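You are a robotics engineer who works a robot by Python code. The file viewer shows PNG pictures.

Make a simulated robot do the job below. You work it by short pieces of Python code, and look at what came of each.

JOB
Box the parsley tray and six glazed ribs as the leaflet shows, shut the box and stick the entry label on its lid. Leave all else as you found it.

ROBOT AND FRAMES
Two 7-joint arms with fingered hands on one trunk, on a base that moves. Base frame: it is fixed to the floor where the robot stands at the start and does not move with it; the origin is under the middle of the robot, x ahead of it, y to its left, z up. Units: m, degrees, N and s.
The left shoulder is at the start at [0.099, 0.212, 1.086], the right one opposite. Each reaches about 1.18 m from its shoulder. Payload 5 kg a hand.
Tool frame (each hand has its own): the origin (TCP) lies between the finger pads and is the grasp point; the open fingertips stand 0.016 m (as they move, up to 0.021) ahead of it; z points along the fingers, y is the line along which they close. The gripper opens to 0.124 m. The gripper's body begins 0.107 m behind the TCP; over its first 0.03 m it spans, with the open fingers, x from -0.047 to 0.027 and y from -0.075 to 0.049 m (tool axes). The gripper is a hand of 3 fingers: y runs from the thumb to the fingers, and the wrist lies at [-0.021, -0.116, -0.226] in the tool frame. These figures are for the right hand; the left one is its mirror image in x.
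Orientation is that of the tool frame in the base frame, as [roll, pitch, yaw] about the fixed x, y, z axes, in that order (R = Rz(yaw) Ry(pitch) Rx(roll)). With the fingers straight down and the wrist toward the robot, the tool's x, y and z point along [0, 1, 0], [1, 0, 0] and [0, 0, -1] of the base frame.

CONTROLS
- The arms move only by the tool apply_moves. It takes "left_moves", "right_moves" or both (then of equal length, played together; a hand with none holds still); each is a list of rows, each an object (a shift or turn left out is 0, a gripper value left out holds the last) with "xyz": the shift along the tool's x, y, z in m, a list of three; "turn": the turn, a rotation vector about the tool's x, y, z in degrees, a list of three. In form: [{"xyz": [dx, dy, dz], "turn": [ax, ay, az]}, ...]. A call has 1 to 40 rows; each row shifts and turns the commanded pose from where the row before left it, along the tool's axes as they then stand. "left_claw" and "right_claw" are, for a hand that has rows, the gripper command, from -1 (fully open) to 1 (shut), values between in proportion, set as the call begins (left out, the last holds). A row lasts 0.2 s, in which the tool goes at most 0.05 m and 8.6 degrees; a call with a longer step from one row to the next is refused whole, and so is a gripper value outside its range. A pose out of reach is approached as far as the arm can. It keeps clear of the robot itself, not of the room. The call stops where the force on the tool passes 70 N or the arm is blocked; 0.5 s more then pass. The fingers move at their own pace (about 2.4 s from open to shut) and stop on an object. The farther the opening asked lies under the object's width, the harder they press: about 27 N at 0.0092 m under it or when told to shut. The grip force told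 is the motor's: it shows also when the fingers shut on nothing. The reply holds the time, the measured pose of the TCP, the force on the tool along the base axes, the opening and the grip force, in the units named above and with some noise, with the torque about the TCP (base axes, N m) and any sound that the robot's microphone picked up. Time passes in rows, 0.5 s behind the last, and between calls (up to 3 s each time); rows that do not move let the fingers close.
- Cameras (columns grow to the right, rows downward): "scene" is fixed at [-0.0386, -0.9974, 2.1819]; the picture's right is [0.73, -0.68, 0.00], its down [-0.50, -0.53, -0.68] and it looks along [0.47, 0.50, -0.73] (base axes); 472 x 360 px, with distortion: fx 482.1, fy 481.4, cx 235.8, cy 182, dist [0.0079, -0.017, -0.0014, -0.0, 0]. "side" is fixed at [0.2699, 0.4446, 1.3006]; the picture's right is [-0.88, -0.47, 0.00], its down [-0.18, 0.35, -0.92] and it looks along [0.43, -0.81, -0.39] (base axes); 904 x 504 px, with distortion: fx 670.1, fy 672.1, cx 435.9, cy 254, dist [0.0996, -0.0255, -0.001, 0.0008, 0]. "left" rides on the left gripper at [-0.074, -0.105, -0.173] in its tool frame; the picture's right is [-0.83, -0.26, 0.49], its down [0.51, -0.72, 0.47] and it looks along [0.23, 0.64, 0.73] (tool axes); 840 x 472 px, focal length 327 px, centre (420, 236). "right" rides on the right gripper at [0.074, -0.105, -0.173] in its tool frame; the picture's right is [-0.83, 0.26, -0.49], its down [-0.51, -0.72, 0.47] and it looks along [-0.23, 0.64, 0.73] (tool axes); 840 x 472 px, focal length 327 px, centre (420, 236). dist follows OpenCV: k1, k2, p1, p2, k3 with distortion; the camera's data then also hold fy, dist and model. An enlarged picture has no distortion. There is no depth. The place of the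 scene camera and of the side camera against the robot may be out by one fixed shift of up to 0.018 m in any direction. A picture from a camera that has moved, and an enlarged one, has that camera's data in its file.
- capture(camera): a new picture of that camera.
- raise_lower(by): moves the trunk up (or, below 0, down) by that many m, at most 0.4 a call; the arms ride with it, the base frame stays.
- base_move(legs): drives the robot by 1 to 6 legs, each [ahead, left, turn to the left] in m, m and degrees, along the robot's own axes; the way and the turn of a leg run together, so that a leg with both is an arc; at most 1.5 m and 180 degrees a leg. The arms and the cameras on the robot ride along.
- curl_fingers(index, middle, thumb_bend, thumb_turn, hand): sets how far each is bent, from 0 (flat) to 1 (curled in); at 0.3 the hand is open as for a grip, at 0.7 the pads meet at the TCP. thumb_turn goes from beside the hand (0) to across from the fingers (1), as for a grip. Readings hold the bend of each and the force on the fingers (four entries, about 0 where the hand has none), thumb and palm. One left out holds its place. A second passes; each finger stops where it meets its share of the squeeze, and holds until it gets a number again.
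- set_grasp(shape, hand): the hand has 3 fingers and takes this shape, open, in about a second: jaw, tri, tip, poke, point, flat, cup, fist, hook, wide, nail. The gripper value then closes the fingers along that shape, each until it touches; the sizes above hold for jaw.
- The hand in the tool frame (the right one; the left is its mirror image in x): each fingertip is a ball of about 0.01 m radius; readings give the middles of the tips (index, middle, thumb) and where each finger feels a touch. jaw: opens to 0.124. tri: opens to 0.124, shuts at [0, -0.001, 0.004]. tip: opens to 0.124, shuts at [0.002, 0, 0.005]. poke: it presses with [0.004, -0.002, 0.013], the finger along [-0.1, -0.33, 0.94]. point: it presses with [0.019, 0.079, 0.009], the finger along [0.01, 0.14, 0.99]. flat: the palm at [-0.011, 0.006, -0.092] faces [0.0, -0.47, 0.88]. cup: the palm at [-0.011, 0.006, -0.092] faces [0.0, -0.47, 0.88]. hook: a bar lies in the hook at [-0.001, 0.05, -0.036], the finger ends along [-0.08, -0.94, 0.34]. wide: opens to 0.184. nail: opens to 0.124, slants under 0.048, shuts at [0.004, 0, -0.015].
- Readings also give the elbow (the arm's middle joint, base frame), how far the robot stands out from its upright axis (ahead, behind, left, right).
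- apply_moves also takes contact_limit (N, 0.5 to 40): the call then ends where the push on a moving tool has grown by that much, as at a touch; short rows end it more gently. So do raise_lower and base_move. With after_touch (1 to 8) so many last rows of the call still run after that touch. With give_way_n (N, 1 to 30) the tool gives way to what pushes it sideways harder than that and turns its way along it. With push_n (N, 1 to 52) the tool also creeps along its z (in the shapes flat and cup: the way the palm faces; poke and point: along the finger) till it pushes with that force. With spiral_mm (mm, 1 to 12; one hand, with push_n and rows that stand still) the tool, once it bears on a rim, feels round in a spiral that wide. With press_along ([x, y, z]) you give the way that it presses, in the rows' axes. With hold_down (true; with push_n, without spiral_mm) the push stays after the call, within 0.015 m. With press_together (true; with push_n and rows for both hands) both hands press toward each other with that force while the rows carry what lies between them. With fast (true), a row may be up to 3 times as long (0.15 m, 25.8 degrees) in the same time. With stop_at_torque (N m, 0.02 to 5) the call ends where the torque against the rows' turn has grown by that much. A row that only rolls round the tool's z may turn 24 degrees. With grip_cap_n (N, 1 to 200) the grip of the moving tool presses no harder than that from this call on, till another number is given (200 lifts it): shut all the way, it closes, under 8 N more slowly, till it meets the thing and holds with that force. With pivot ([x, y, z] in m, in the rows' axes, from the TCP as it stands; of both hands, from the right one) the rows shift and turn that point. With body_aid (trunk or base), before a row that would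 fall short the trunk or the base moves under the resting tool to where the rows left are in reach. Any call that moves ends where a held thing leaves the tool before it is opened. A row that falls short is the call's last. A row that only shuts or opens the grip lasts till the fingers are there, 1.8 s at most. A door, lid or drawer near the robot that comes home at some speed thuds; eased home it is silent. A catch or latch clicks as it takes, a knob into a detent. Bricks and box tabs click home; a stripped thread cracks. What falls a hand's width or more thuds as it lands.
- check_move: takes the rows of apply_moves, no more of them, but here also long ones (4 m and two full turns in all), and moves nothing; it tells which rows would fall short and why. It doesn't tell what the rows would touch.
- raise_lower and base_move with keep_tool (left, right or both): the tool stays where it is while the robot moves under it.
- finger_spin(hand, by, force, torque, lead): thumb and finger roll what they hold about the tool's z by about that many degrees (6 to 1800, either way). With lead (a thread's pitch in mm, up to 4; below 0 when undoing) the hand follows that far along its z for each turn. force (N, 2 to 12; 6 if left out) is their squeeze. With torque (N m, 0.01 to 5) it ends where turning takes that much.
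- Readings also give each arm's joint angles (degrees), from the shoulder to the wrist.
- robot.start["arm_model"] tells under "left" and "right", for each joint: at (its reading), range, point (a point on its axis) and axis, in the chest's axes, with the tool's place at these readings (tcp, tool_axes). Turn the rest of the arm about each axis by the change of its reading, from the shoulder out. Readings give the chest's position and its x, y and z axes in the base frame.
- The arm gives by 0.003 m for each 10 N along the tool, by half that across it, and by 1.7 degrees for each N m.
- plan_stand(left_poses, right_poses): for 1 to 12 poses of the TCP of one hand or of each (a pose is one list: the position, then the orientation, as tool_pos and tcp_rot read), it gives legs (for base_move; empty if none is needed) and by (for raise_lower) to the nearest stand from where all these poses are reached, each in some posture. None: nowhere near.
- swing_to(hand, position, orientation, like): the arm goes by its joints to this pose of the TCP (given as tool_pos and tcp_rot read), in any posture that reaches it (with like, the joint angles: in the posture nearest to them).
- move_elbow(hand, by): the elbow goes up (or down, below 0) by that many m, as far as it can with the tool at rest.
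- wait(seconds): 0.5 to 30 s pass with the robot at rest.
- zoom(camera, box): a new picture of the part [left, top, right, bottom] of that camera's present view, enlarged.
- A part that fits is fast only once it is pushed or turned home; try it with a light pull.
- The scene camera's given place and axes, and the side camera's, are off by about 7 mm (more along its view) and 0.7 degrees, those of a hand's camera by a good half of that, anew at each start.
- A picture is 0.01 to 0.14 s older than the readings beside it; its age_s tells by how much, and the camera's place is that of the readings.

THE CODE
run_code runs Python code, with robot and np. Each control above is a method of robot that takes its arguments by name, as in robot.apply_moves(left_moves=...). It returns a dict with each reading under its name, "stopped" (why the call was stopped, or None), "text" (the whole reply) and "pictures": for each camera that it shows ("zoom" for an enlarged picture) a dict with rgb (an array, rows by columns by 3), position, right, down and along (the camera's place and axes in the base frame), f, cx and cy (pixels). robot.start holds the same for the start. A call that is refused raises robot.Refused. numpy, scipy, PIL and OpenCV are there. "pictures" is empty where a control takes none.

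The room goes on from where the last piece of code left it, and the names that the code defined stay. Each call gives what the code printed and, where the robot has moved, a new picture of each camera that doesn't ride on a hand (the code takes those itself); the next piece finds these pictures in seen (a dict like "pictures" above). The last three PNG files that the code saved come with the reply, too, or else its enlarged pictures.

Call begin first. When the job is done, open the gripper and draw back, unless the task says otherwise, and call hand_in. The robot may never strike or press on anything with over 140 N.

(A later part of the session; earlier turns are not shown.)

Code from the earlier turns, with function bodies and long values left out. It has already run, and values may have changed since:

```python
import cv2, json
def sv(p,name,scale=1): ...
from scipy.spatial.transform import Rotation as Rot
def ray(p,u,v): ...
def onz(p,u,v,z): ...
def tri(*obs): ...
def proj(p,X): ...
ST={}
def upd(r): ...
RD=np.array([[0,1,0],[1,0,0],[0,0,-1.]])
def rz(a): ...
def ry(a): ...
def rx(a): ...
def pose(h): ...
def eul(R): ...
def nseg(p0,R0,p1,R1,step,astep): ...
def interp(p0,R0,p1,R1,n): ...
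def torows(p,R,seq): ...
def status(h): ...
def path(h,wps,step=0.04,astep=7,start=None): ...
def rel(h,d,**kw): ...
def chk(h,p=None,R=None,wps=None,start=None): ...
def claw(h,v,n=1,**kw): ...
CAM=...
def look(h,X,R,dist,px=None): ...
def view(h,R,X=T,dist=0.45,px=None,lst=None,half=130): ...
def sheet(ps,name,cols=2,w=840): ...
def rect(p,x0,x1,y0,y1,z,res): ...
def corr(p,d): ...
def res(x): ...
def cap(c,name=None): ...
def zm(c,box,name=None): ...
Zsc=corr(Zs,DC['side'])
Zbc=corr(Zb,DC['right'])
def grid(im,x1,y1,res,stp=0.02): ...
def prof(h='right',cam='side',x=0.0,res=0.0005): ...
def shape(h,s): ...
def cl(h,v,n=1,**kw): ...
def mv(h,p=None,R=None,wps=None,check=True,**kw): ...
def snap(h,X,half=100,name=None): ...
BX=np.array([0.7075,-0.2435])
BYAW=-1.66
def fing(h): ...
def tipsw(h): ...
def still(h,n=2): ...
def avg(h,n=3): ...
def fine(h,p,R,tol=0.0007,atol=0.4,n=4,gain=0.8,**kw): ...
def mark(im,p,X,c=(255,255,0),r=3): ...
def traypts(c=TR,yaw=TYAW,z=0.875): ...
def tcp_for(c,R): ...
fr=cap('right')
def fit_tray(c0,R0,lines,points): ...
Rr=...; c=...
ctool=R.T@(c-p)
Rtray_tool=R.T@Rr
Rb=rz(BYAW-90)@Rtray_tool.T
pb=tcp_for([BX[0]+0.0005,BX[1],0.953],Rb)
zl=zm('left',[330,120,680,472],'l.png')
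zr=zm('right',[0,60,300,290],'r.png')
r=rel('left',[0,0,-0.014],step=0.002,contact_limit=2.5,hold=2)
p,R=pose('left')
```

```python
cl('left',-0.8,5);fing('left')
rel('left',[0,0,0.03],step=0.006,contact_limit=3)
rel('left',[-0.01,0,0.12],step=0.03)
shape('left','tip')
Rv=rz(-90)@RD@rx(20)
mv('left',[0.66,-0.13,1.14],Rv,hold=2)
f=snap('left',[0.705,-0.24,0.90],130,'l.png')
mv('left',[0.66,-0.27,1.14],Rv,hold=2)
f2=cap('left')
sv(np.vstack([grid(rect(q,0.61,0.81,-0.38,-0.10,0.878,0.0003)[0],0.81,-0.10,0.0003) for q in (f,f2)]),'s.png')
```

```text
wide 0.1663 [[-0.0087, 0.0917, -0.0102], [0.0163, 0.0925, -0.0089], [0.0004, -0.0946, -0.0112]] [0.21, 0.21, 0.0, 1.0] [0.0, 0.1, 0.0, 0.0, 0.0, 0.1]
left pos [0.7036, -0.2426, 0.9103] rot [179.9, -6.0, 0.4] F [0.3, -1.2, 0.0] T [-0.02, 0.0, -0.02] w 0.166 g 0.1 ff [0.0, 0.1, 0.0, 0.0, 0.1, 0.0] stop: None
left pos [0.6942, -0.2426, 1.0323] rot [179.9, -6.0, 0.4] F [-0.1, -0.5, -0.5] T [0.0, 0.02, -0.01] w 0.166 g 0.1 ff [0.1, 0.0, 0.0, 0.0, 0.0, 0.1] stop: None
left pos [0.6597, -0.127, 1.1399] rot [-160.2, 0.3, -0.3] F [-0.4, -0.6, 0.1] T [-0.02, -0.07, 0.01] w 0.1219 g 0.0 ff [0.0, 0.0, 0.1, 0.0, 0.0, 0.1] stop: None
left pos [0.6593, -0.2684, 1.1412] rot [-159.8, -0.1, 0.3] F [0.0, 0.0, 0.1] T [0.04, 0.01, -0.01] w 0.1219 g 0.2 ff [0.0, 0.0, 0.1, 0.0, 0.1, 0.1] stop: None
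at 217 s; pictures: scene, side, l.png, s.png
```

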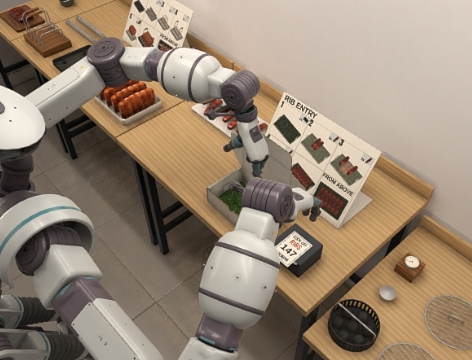

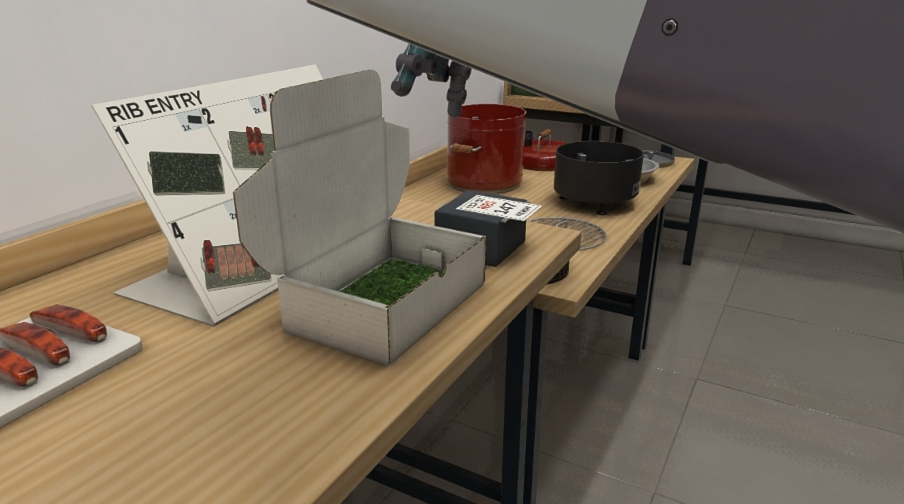

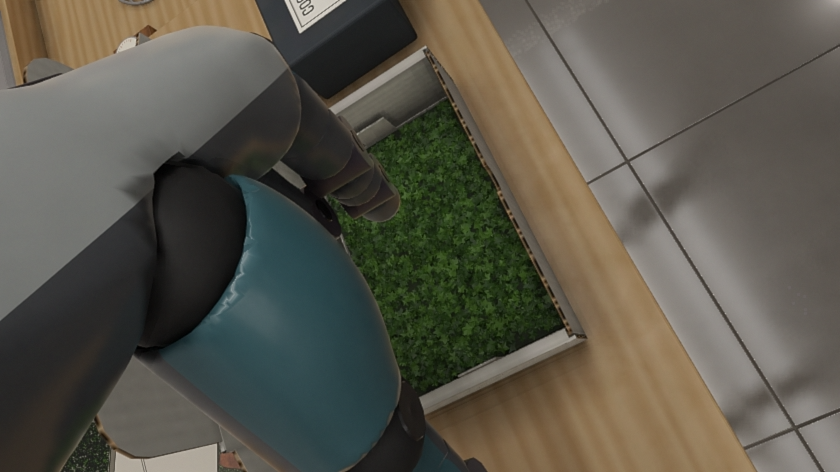

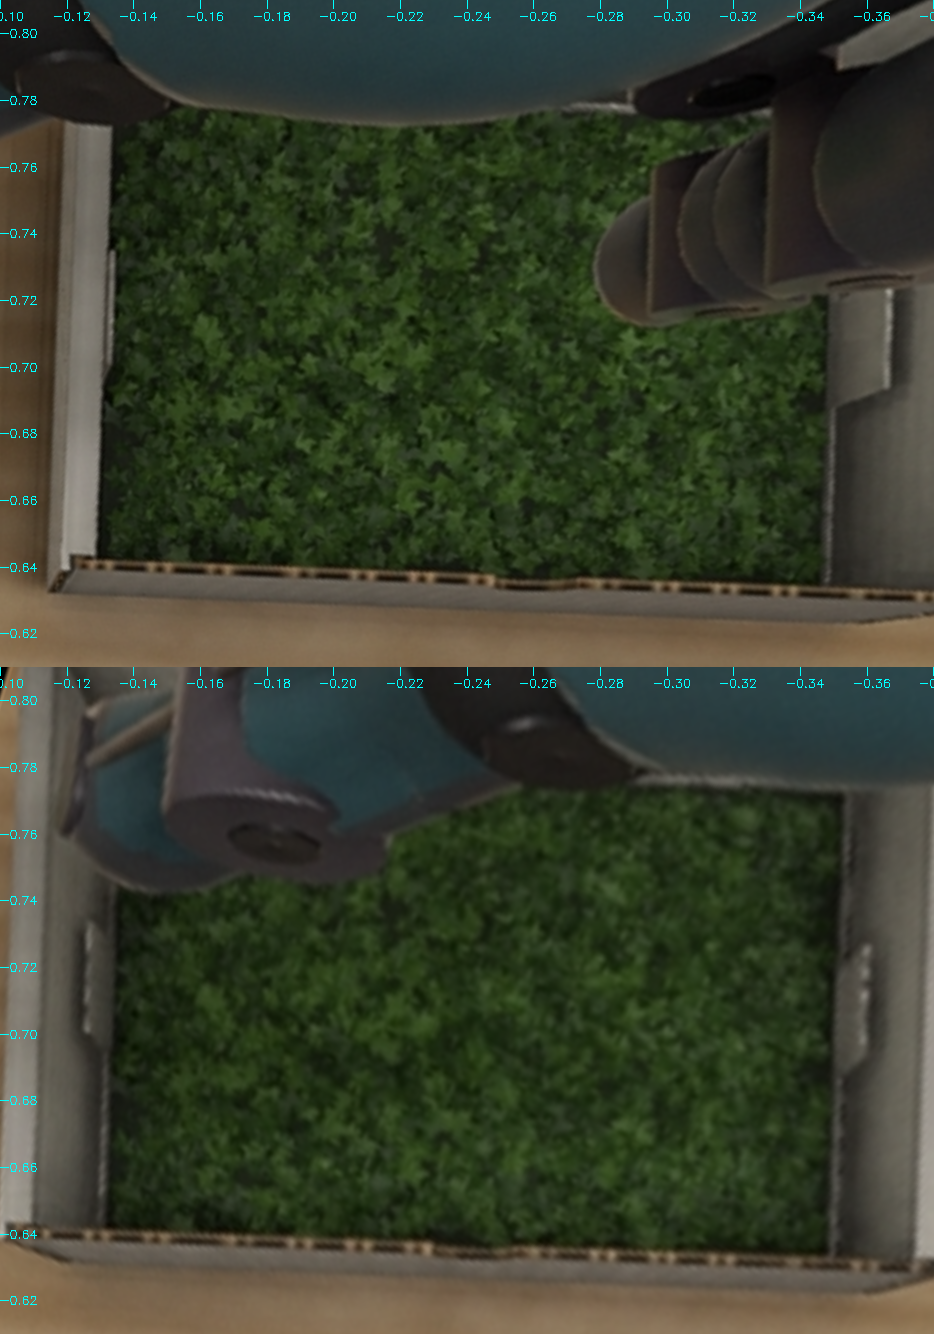

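```python
def topview(h,C,yaw,px=None):
    c,A=CAM[h];u,v=px or ((220,240) if h=='right' else (620,240))
    d=A[2]+A[0]*(u-420)/327+A[1]*(v-236)/327;d/=np.linalg.norm(d)
    R=rz(yaw)@RD;dw=R@d;ax=np.cross(dw,[0,0,-1.]);an=np.arcsin(np.linalg.norm(ax))
    R=Rot.from_rotvec(ax/np.linalg.norm(ax)*an).as_matrix()@R
    return np.array(C)-R@c,R
pv,Rv=topview('left',[0.70,-0.24,1.42],-90);print(pv)
mv('left',wps=[([0.68,-0.26,1.24],None),(pv,Rv)],hold=2)
f=snap('left',[0.705,-0.24,0.90],105,'l.png')
sv(np.vstack([grid(rect(f,0.61,0.81,-0.38,-0.10,z,0.00025)[0],0.81,-0.10,0.00025) for z in (0.878,0.9385)]),'s.png')
```

```text
[ 0.8172 -0.2698  1.2417]
left pos [0.8171, -0.2746, 1.2383] rot [-155.4, -13.3, -3.0] F [-0.5, -0.3, 0.7] T [-0.01, -0.04, 0.0] w 0.1219 g 0.0 ff [0.0, 0.1, 0.1, 0.0, 0.1, 0.0] stop: None
at 222 s; pictures: scene, side, l.png, s.png
```

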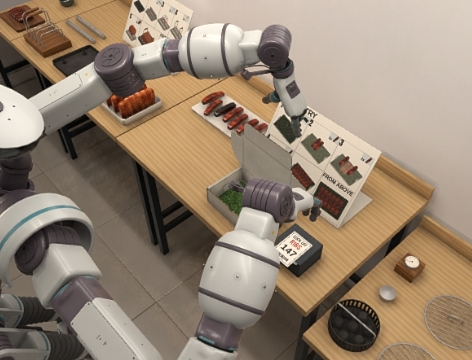

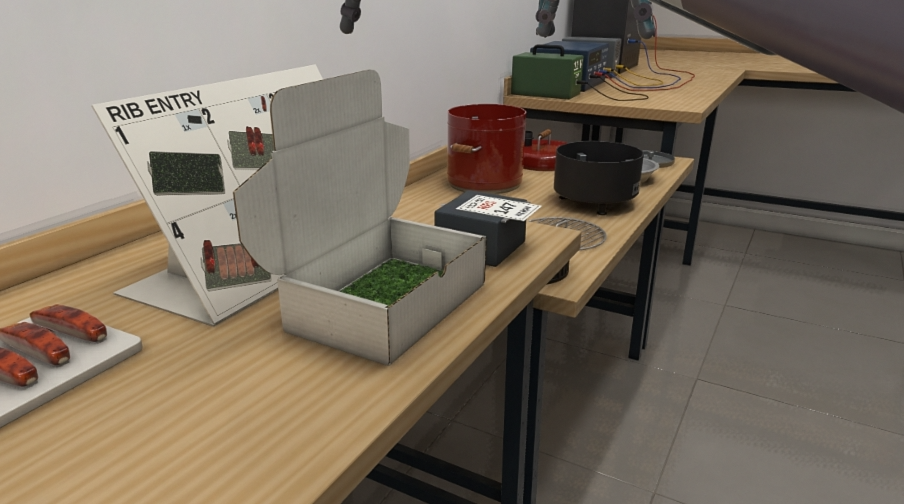

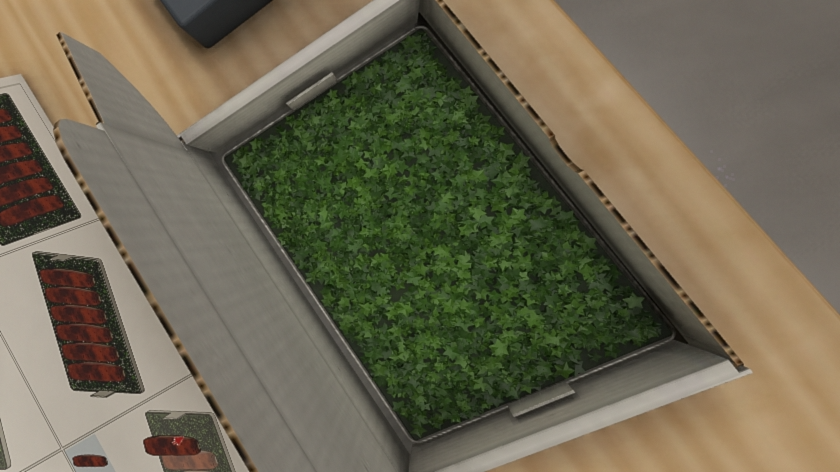

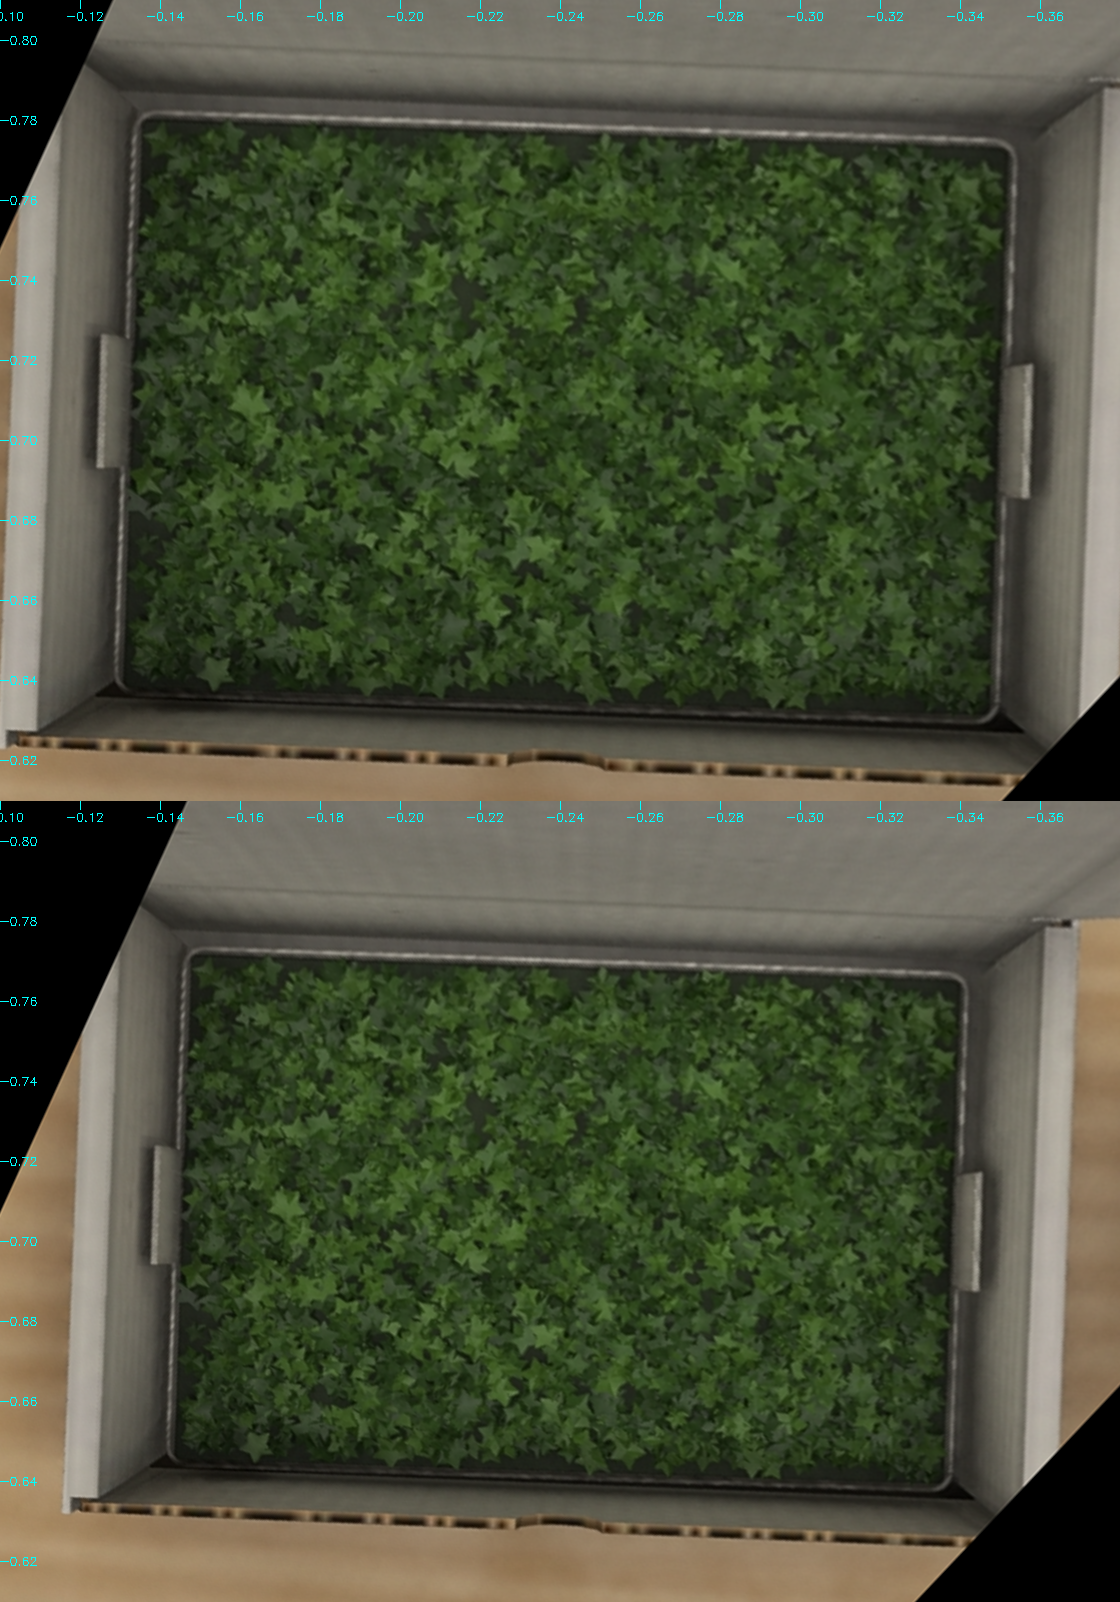

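```python
mv('left',wps=[([0.72,-0.1,1.26],rz(-70)@RD),([0.72,0.2,1.15],RD)])
mv('right',[0.50,-0.36,1.12],rz(10)@ry(-25)@RD,hold=2)
fr=snap('right',[0.785,-0.24,1.03],135,'r.png')
BX=np.array([0.7073,-0.2427]);BYAW=-2.3
def rectp(p,O,U,V,u0,u1,v0,v1,res):
    us=np.arange(u0,u1,res);vs=np.arange(v1,v0,-res);UU,VV=np.meshgrid(us,vs)
    P=np.array(O)+UU.reshape(-1,1)*np.array(U)+VV.reshape(-1,1)*np.array(V)
    uv=proj(p,P).reshape(UU.shape+(2,)).astype(np.float32);im=cv2.remap(p['rgb'],uv[...,0],uv[...,1],cv2.INTER_CUBIC)
    for k in np.arange(np.ceil(u0/0.02),u1/0.02):
        j=int((k*0.02-u0)/res);cv2.line(im,(j,0),(j,8),(0,255,255),1);cv2.putText(im,'%.2f'%(k*.02),(j-15,20),0,0.4,(0,255,255),1)
    for k in np.arange(np.ceil(v0/0.02),v1/0.02):
        i=int((v1-k*0.02)/res);cv2.line(im,(0,i),(8,i),(0,255,255),1);cv2.putText(im,'%.2f'%(k*.02),(9,i+4),0,0.4,(0,255,255),1)
    return im
bx,by=rz(BYAW)[:,0],rz(BYAW)[:,1]
H0=np.array([*BX,0.9385])+bx*0.0768
Zs2=zm('side',[220,55,500,370])
sv(np.vstack([rectp(q,H0,-by,[0,0,1],-0.2,0.2,-0.03,0.24,0.0004) for q in (fr,Zs2)]),'s.png')
```

```text
left pos [0.7202, 0.2017, 1.1491] rot [179.9, 0.4, 90.2] F [0.5, 0.7, 0.1] T [0.02, 0.02, 0.01] w 0.1219 g 0.1 ff [0.1, 0.0, 0.0, 0.1, 0.0, 0.0] stop: None
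right hand would fall short: row 3 (row 3: joint 4 at its end (1 is at the shoulder); short by 0.04 m and 5.0 degrees; the last pose is in reach with the trunk moved by -0.2 m; with body_aid the robot looks for a place from which the rows are in reach)
right fingertips at the last pose, as now bent (base frame): [[0.563, -0.341, 1.145], [0.569, -0.364, 1.145], [0.435, -0.372, 1.086]]
Traceback (most recent call last):
  File "code41", line 3, in <module>
    mv('right',[0.50,-0.36,1.12],rz(10)@ry(-25)@RD,hold=2)
    ~~^^^^^^^^^^^^^^^^^^^^^^^^^^^^^^^^^^^^^^^^^^^^^^^^^^^^
  File "code18", line 7, in mv
    print(c['text']);raise RuntimeError('out of reach')
                     ^^^^^^^^^^^^^^^^^^^^^^^^^^^^^^^^^^
RuntimeError: out of reach
at 229 s; pictures: scene, side
```

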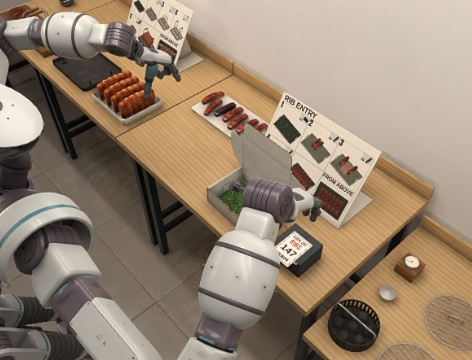

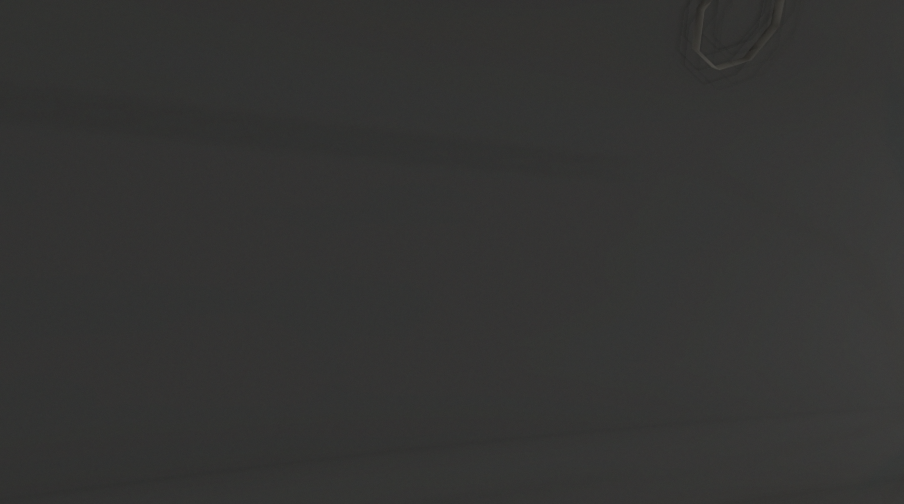

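```python
def rectp(p,O,U,V,u0,u1,v0,v1,res):
    us=np.arange(u0,u1,res);vs=np.arange(v1,v0,-res);UU,VV=np.meshgrid(us,vs)
    P=np.array(O)+UU.reshape(-1,1)*np.array(U)+VV.reshape(-1,1)*np.array(V)
    uv=proj(p,P).reshape(UU.shape+(2,)).astype(np.float32);im=cv2.remap(p['rgb'],uv[...,0],uv[...,1],cv2.INTER_CUBIC)
    for k in np.arange(np.ceil(u0/0.02),u1/0.02):
        j=int((k*0.02-u0)/res);cv2.line(im,(j,0),(j,8),(0,255,255),1);cv2.putText(im,'%.2f'%(k*.02),(j-15,20),0,0.4,(0,255,255),1)
    for k in np.arange(np.ceil(v0/0.02),v1/0.02):
        i=int((v1-k*0.02)/res);cv2.line(im,(0,i),(8,i),(0,255,255),1);cv2.putText(im,'%.2f'%(k*.02),(9,i+4),0,0.4,(0,255,255),1)
    return im
bx,by=rz(-1.66)[:,0],rz(-1.66)[:,1]
H0=np.array([0.7075,-0.2435,0.9385])+bx*0.0768
sv(np.vstack([rectp(q,H0,-by,[0,0,1],-0.2,0.2,-0.03,0.24,0.0004) for q in (Zbc,Zsc)]),'s.png')
BX=np.array([0.7073,-0.2427]);BYAW=-2.3
```

```text
at 229 s; pictures: s.png
```

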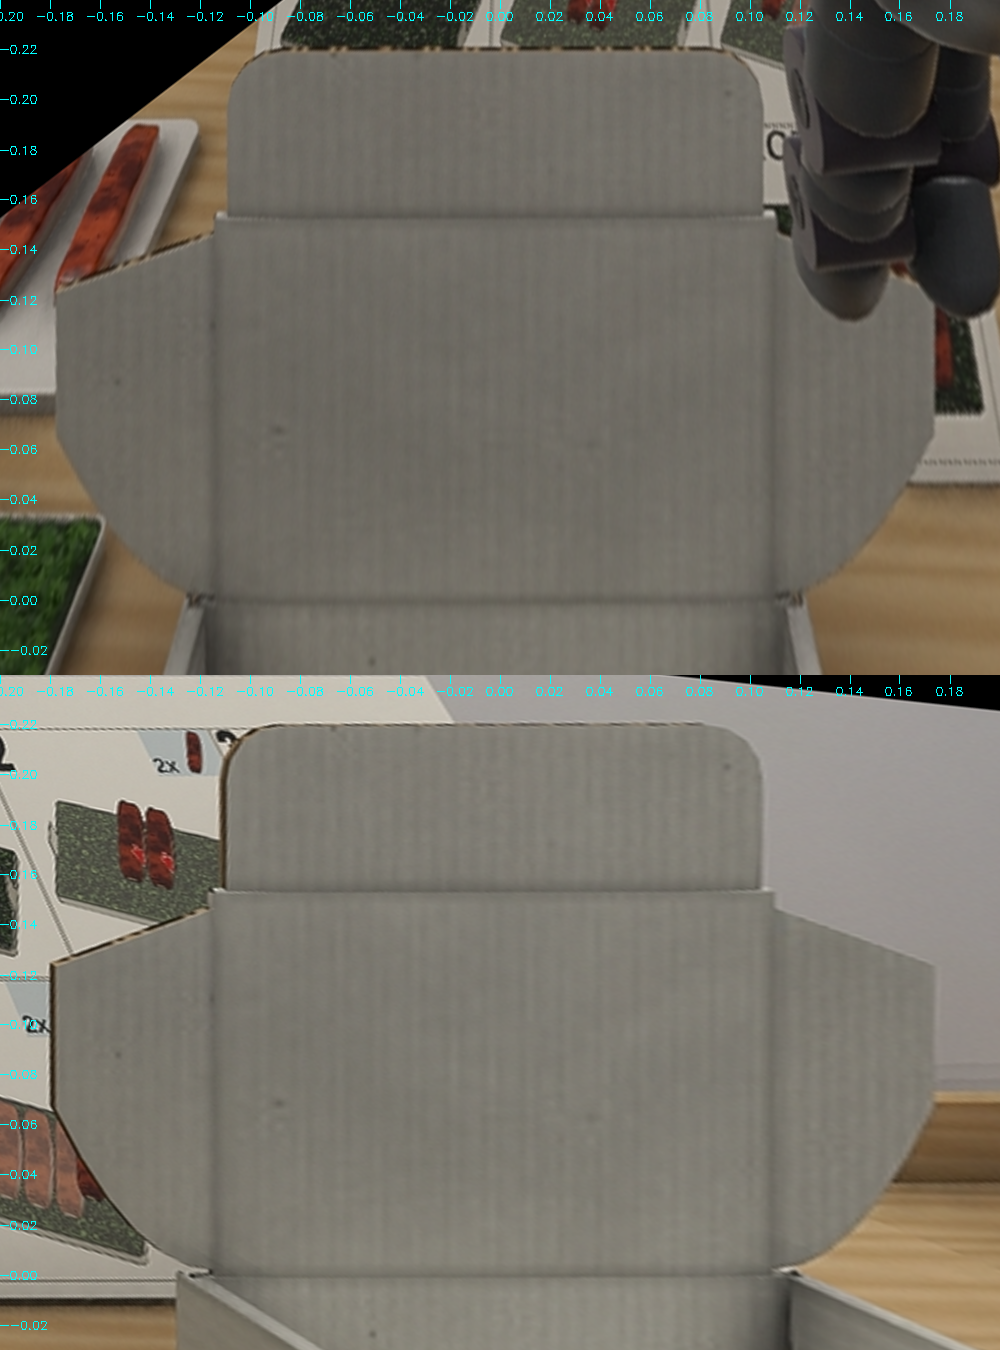

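```python
Rg=rz(-92.3)@rx(5)@RD
pt=np.array([0.7058,-0.2415,0.897])-Rg@np.array([0.002,0,-0.016])
mv('left',wps=[([0.70,0.05,1.12],rz(-50)@RD),([0.68,-0.1,1.08],Rg),([0.695,-0.2415,1.05],Rg)])
shape('left','wide');cl('left',-0.78,4)
mv('left',pt+[0,0,0.06],Rg,step=0.02)
fine('left',pt+[0,0,0.06],Rg)
mv('left',pt+[0,0,0.002],Rg,step=0.005,contact_limit=3)
fine('left',pt,Rg)
zr0=zm('right',[0,60,300,290],'r.png')
cl('left',-0.86,3);fing('left')
cl('left',-0.92,3);fing('left');print(ST.get('left_touch'))
```

```text
left pos [0.6924, -0.2373, 1.0471] rot [-179.6, -5.0, -2.3] F [-0.6, -0.7, -0.1] T [-0.01, 0.0, 0.01] w 0.1219 g 0.0 ff [0.0, 0.1, 0.1, 0.0, 0.0, 0.1] stop: None
left pos [0.7065, -0.2438, 0.9407] rot [-179.9, -5.1, -2.3] F [-0.3, 0.0, -0.2] T [-0.01, -0.01, 0.0] w 0.1627 g 0.0 ff [0.0, 0.0, 0.0, 0.0, 0.0, 0.1] stop: None
fine err mm [-0.1026  1.076   0.0134] deg 0.14 F [1.1, 0.9, 0.3]
left pos [0.7052, -0.2423, 0.8825] rot [179.7, -4.7, -2.3] F [0.8, -0.5, -1.4] T [-0.02, 0.03, -0.03] w 0.1627 g 0.0 ff [0.0, 0.0, 0.1, 0.0, 0.0, 0.0] stop: None
fine err mm [ 0.0974 -0.524  -0.0866] deg 0.17 F [-0.8, 0.1, 1.2]
wide 0.1717 [[-0.0078, 0.0943, -0.0131], [0.0149, 0.0946, -0.0121], [-0.0003, -0.0966, -0.014]] [0.19, 0.2, 0.0, 1.0] [0.1, 0.0, 0.1, 0.0, 0.2, 0.1]
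wide 0.1766 [[-0.0088, 0.0969, -0.0146], [0.0157, 0.0961, -0.0138], [0.0001, -0.0971, -0.0155]] [0.17, 0.19, 0.0, 1.0] [0.1, 5.3, 0.1, 0.0, 5.7, 0.0]
[None, [0.0143, 0.1078, -0.0215], [-0.0051, -0.1095, -0.018]]
at 251 s; pictures: scene, side, r.png
```

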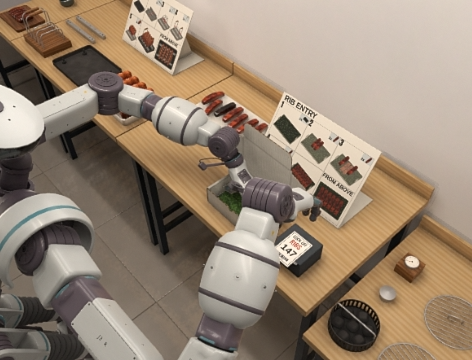

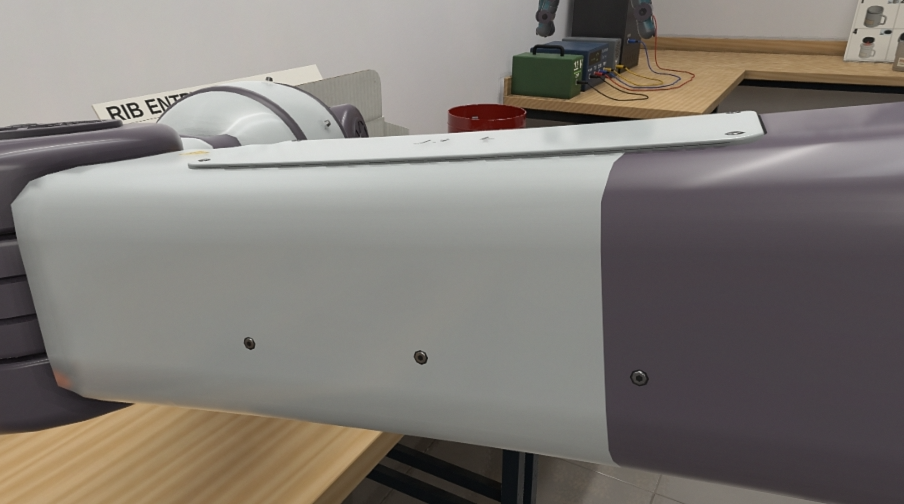

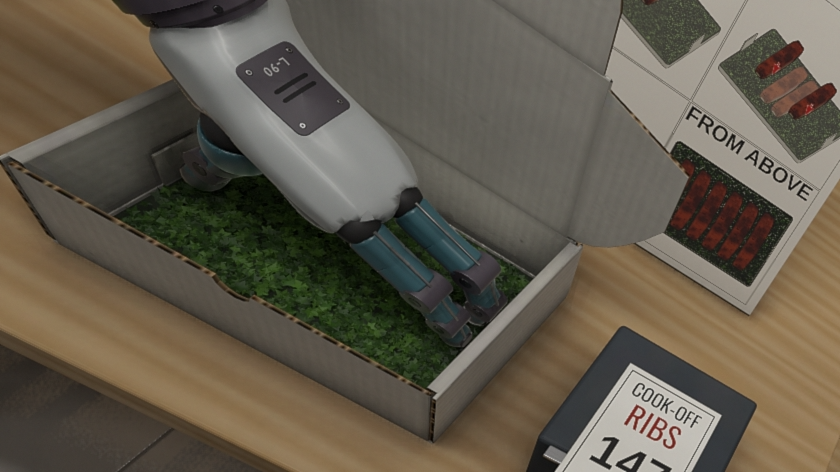

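```python
p0,R0_=pose('left');tg=p0+[0.004,-0.0013,0.0005]
mv('left',tg,R0_,step=0.002)
fine('left',tg,R0_,tol=0.0005,gain=0.6)
print(ST.get('left_touch'))
cl('left',-0.8,5)
rel('left',[0,0,0.03],step=0.006,contact_limit=3)
rel('left',[-0.02,0,0.15],step=0.03)
shape('left','tip')
def boxview(yaw=-90):
    pv,Rv=topview('left',[0.70,-0.235,1.42],yaw)
    mv('left',wps=[([0.68,-0.24,1.24],None),(pv,Rv)],hold=2)
    f=snap('left',[0.705,-0.24,0.90],115)
    return f
f=boxview()
sv(np.vstack([grid(rect(f,0.61,0.81,-0.38,-0.10,z,0.00025)[0],0.81,-0.10,0.00025) for z in (0.878,0.9385)]),'s.png')
```

```text
left pos [0.7104, -0.2435, 0.8824] rot [-179.9, -5.1, -2.4] F [-0.8, 1.0, 0.2] T [0.01, 0.02, -0.03] w 0.1776 g 0.0 ff [0.1, 17.6, 0.1, 0.0, 18.5, 0.0] stop: None
fine err mm [-0.2 -1.7  0.3] deg 0.14 F [-0.4, 0.1, -0.4]
[None, [0.0162, 0.1084, -0.0221], [-0.0059, -0.11, -0.0172]]
left pos [0.71, -0.2437, 0.9113] rot [-179.9, -5.1, -2.3] F [0.5, -0.3, 0.3] T [0.02, 0.02, -0.02] w 0.1662 g 0.1 ff [0.1, 0.0, 0.0, 0.0, 0.1, 0.0] stop: None
left pos [0.689, -0.2424, 1.0631] rot [-179.9, -5.2, -2.3] F [-0.8, -0.2, 0.4] T [0.01, 0.02, -0.01] w 0.1662 g 0.1 ff [0.0, 0.1, 0.1, 0.0, 0.1, 0.0] stop: None
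left pos [0.8161, -0.264, 1.2422] rot [-155.7, -13.3, -3.3] F [0.0, 0.3, -0.3] T [0.02, 0.0, -0.04] w 0.1114 g 0.0 ff [0.0, 0.0, 0.0, 0.0, 0.0, 0.0] stop: None
at 267 s; pictures: scene, side, s.png
```

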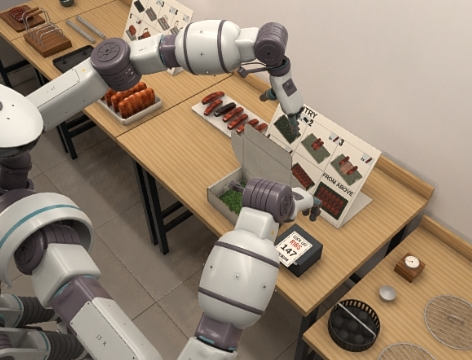

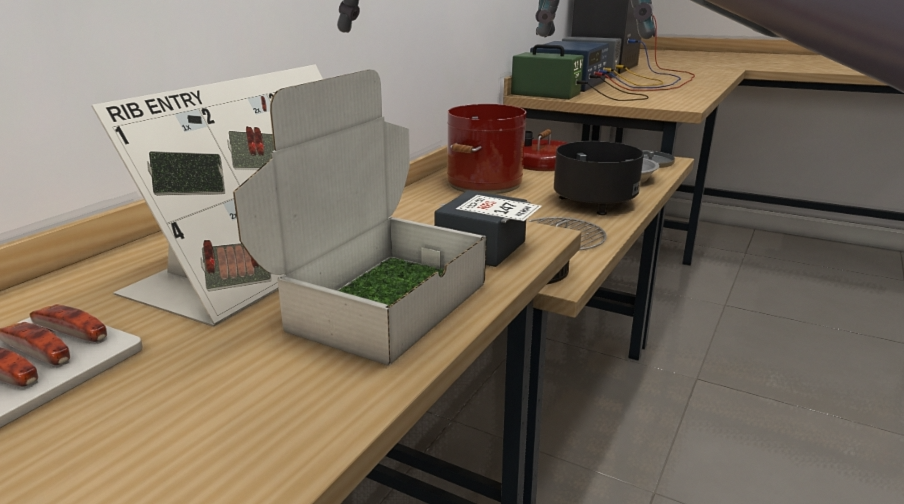

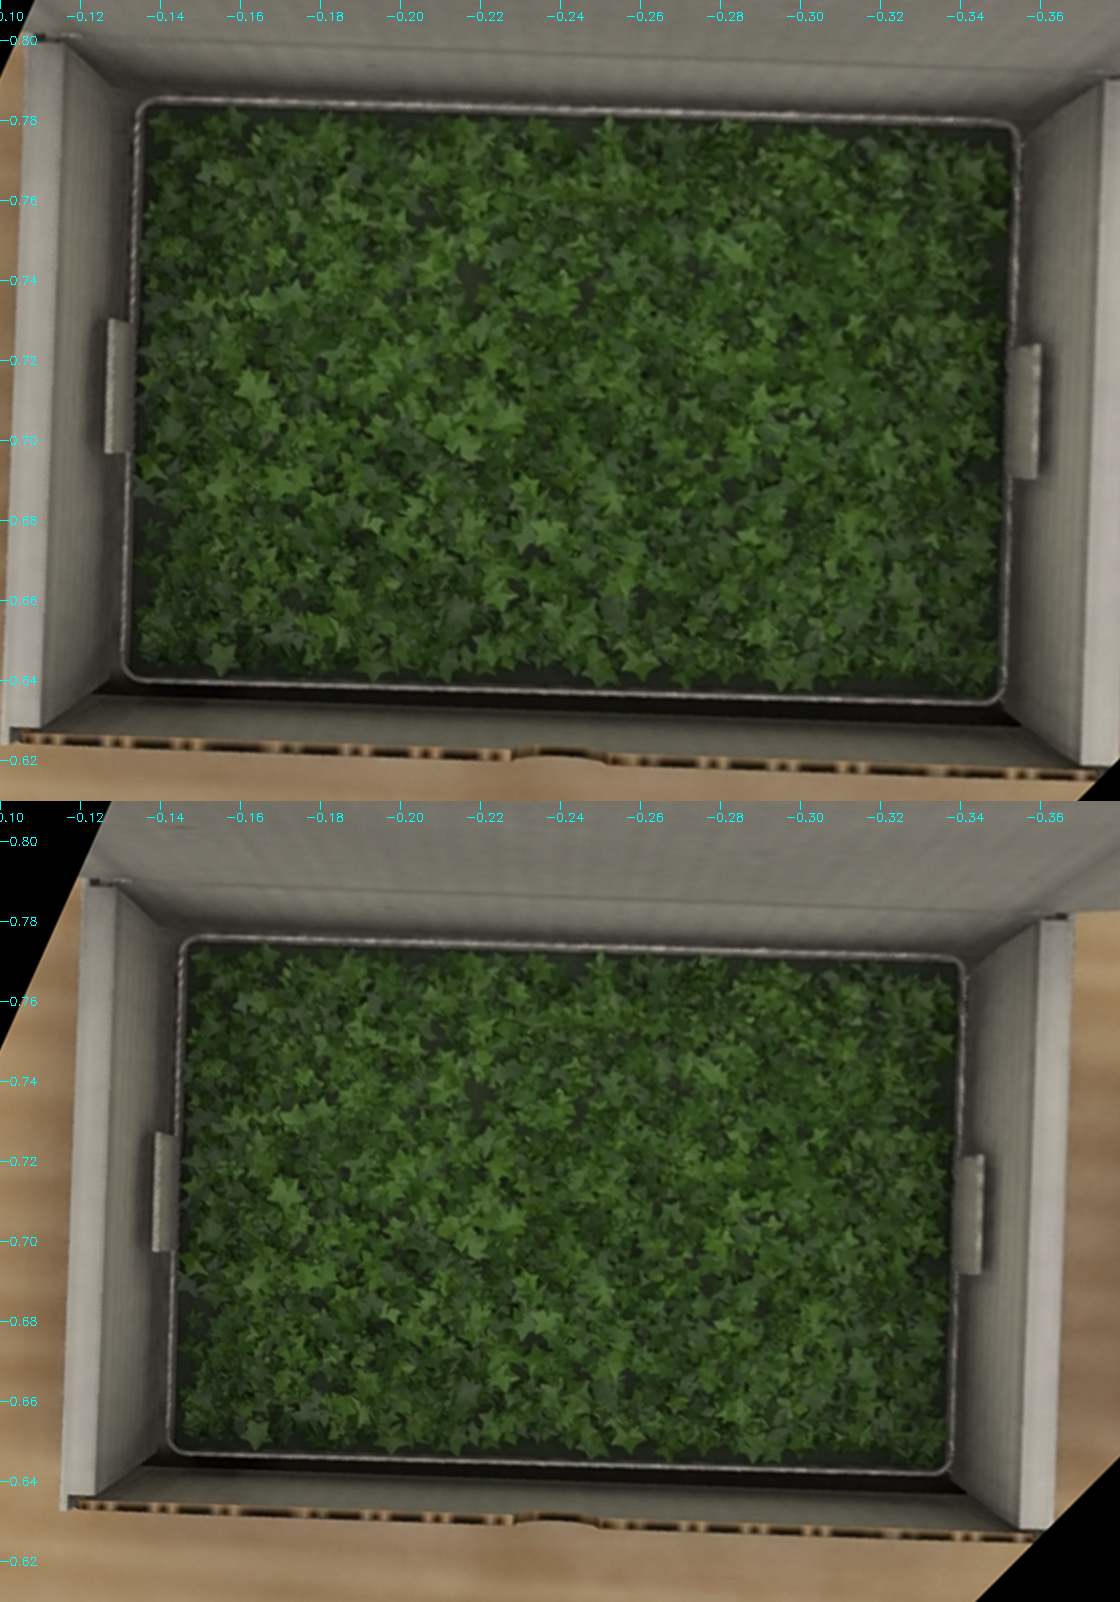

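```python
TC=np.array([0.7098,-0.2428]);TY=-1.6
BX=np.array([0.7089,-0.242]);BYAW=-2.2
def find_ribs(p,x0,x1,y0,y1,z,res=0.0004,show=None):
    im=rect(p,x0,x1,y0,y1,z,res)[0];a=im.astype(np.float32)
    r_,g_,b_=a[...,0],a[...,1],a[...,2]
    m=((r_>1.55*g_)&(r_>35)).astype(np.uint8)
    m=cv2.morphologyEx(m,cv2.MORPH_CLOSE,np.ones((5,5),np.uint8))
    cs,_=cv2.findContours(m,cv2.RETR_EXTERNAL,cv2.CHAIN_APPROX_NONE);out=[];vis=im.copy()
    for c in cs:
        if cv2.contourArea(c)*res*res<0.0012:continue
        mm=np.zeros_like(m);cv2.drawContours(mm,[cv2.convexHull(c)],-1,1,-1)
        i,j=np.nonzero(mm);P=np.stack([x1-i*res,y1-j*res],1);mu=P.mean(0)
        ax=np.linalg.svd(P-mu,full_matrices=False)[2][0];ax*=np.sign(ax[0]) if abs(ax[0])>0.5 else np.sign(ax[1])
        s=(P-mu)@ax;n=np.array([-ax[1],ax[0]]);t=(P-mu)@n
        lo,hi=np.percentile(s,0.15),np.percentile(s,99.85)
        e0=mu+ax*lo+n*t[s<lo+0.005].mean();e1=mu+ax*hi+n*t[s>hi-0.005].mean()
        d=e1-e0;out.append(dict(c=(e0+e1)/2,yaw=np.degrees(np.arctan2(d[1],d[0])),L=np.linalg.norm(d),bow=float((mu-(e0+e1)/2)@n),e=(e0,e1)))
        for e in(e0,e1):cv2.circle(vis,(int((y1-e[1])/res),int((x1-e[0])/res)),4,(0,255,255),1)
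    out.sort(key=lambda o:o['c'][1])
    for o in out:print('rib',o['c'],'yaw %.1f L %.4f bow %.4f'%(o['yaw'],o['L'],o['bow']))
    if show:sv(grid(vis,x1,y1,res),show)
    return out
mv('left',wps=[([0.76,-0.08,1.26],rz(-60)@RD),([0.80,0.1,1.15],RD)])
def ribview(y,x=1.0,h=1.25):
    pv,Rv=topview('left',[x-0.02,y,h],0)
    mv('left',pv,Rv,hold=2);return snap('left',[x,y,0.89],110)
pv,Rv=topview('left',[0.98,0.06,1.25],0);print(pv,eul(Rv))
chk('left',pv,Rv)
```

```text
left pos [0.802, 0.1002, 1.149] rot [-179.8, -0.1, 90.4] F [-0.4, 0.2, 0.1] T [-0.04, 0.01, 0.02] w 0.1114 g 0.0 ff [0.1, 0.0, 0.0, 0.0, 0.0, 0.0] stop: None
[1.0098 0.1772 1.0717] [-155.48659953073866, -13.41392041901996, 87.07316271068642]
left hand would fall short: row 3 (row 3: the arm is stretched; short by 0.005 m and 1.0 degrees; no clear posture reaches the last pose from here; it does with the base 0.1 m ahead and 0.0 to the left; it does with the tool turned by [18.0, -20.0, -13.0] degrees about the base axes; with body_aid the robot looks for a place from which the rows are in reach)
left fingertips at the last pose, as now bent (base frame): [[1.072, 0.179, 1.04], [1.028, 0.175, 1.125], [0.94, 0.172, 1.099]]
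at 273 s; pictures: scene, side
```

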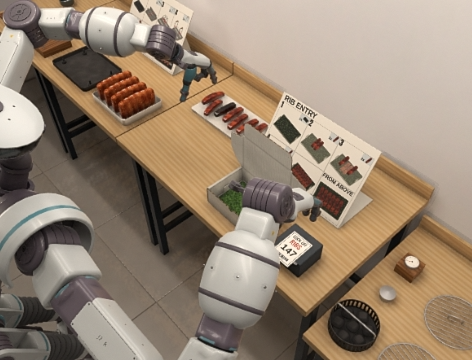

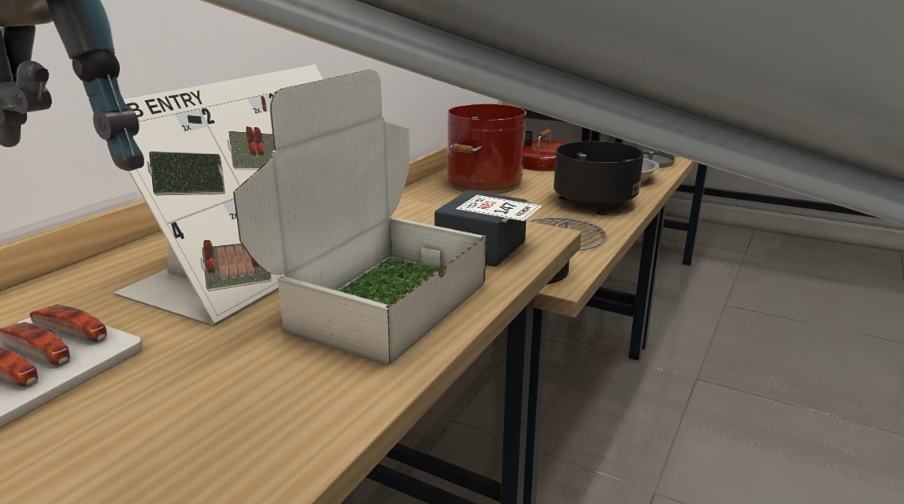

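```python
Rrv=rz(-10)@ry(15)@RD
def ribview(y,x=1.0):
    mv('left',[0.96,y+0.10,1.06],Rrv,hold=2,quiet=True);return snap('left',[x,y,0.89],110)
cl('left',-1,2)
f=ribview(0.06)
ribs=find_ribs(f,0.90,1.10,-0.03,0.19,0.893,show='s.png')
rb=ribs[0]
Rr_=rz(rb['yaw'])@RD
mv('left',[*rb['c'],0.95],Rr_);fine('left',[*rb['c'],0.95],Rr_,tol=0.001)
fing('left');print(tipsw('left'))
f=cap('left','l.png')
r2=find_ribs(f,0.90,1.10,-0.03,0.1,0.893,show='s2.png')
```

```text
rib [1.0048 0.0099] yaw 0.6 L 0.1088 bow -0.0027
rib [0.998  0.0567] yaw -4.2 L 0.1091 bow -0.0020
rib [0.9907 0.1033] yaw 3.0 L 0.1089 bow -0.0015
rib [1.0076 0.1496] yaw 1.0 L 0.1088 bow -0.0010
left pos [1.0046, 0.009, 0.9526] rot [180.0, -0.3, 90.7] F [0.7, 0.3, -0.3] T [0.02, -0.01, -0.01] w 0.1114 g 0.1 ff [0.1, 0.0, 0.1, 0.0, 0.0, 0.0] stop: None
fine err mm [-0.8254 -0.1788  0.8   ] deg 0.35 F [0.4, 0.8, 0.1]
tip 0.1114 [[-0.0005, 0.071, 0.0026], [0.0133, -0.0042, -0.0561], [0.0, -0.0735, 0.0013]] [0.31, 0.93, 0.33, 0.97] [0.0, 0.0, 0.0, 0.0, 0.0, 0.1]
[[1.075  0.0102 0.9482]
 [0.9996 0.0226 1.007 ]
 [0.9305 0.0087 0.9495]]
rib [1.0053 0.0105] yaw 1.4 L 0.1081 bow -0.0004
at 283 s; pictures: scene, side, s.png, l.png, s2.png
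```

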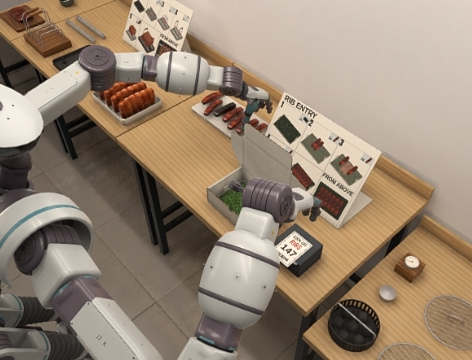

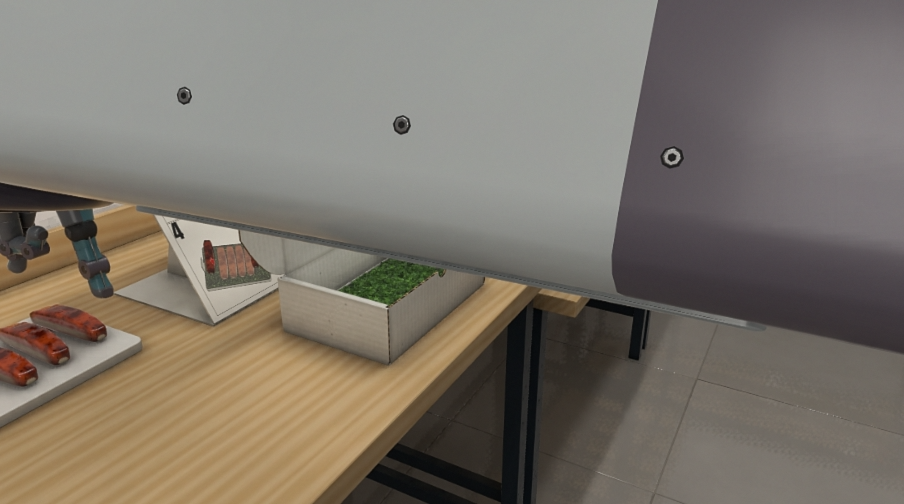

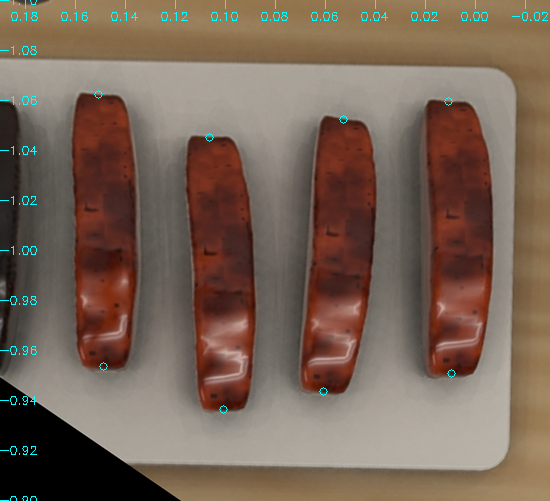

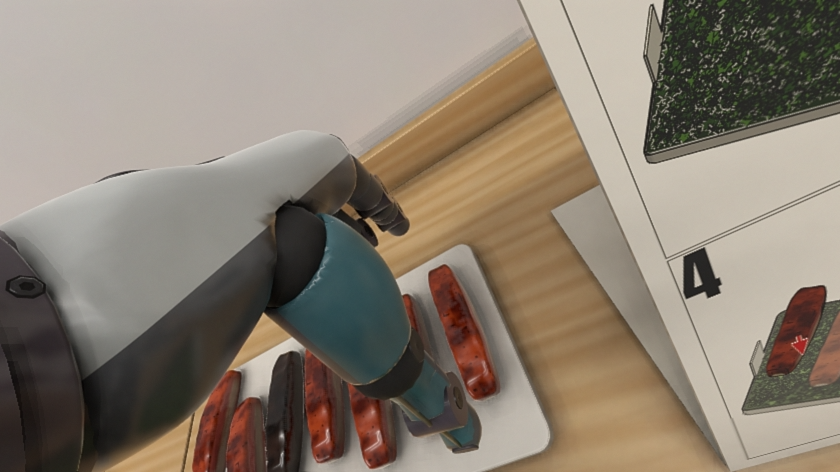

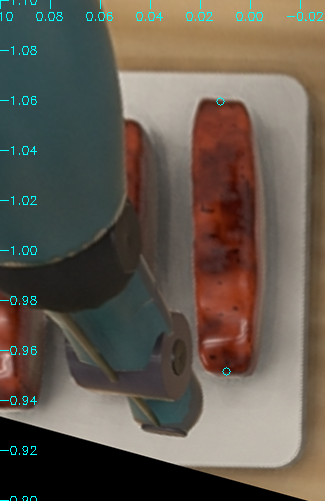

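```python
rb=r2[0];Rr_=rz(1.0)@RD
pc=np.array([rb['c'][0]+0.001,rb['c'][1],0.90])
mv('left',pc+[0,0,0.015],Rr_,step=0.01);fine('left',pc+[0,0,0.015],Rr_)
r=mv('left',pc+[0,0,-0.016],Rr_,step=0.002,contact_limit=2)
print(ST.get('left_touch'),tipsw('left'))
f=cap('left','l.png')
```

```text
left pos [1.0064, 0.0106, 0.9149] rot [-179.7, 0.1, 90.6] F [-0.4, -0.2, 0.3] T [0.03, -0.04, -0.04] w 0.1114 g 0.1 ff [0.0, 0.0, 0.1, 0.0, 0.0, 0.0] stop: None
fine err mm [-0.707   0.6791  1.2   ] deg 0.36 F [0.0, 0.6, 0.4]
left pos [1.0056, 0.0116, 0.886] rot [180.0, 0.1, 90.9] F [-1.2, -0.1, 0.5] T [0.02, 0.02, 0.01] w 0.1109 g 0.1 ff [0.3, 0.0, 0.0, 0.0, 0.7, 0.0] stop: stopped in row 17 (left hand): the force on the tool changed by as much as was asked; the commanded pose now lies on the row's line, as far along as the tool got
[None, None, [0.0008, -0.0728, 0.0118]] [[1.0766 0.0122 0.8834]
 [1.0012 0.0249 0.9421]
 [0.9321 0.0104 0.8847]]
at 293 s; pictures: scene, side, l.png
```

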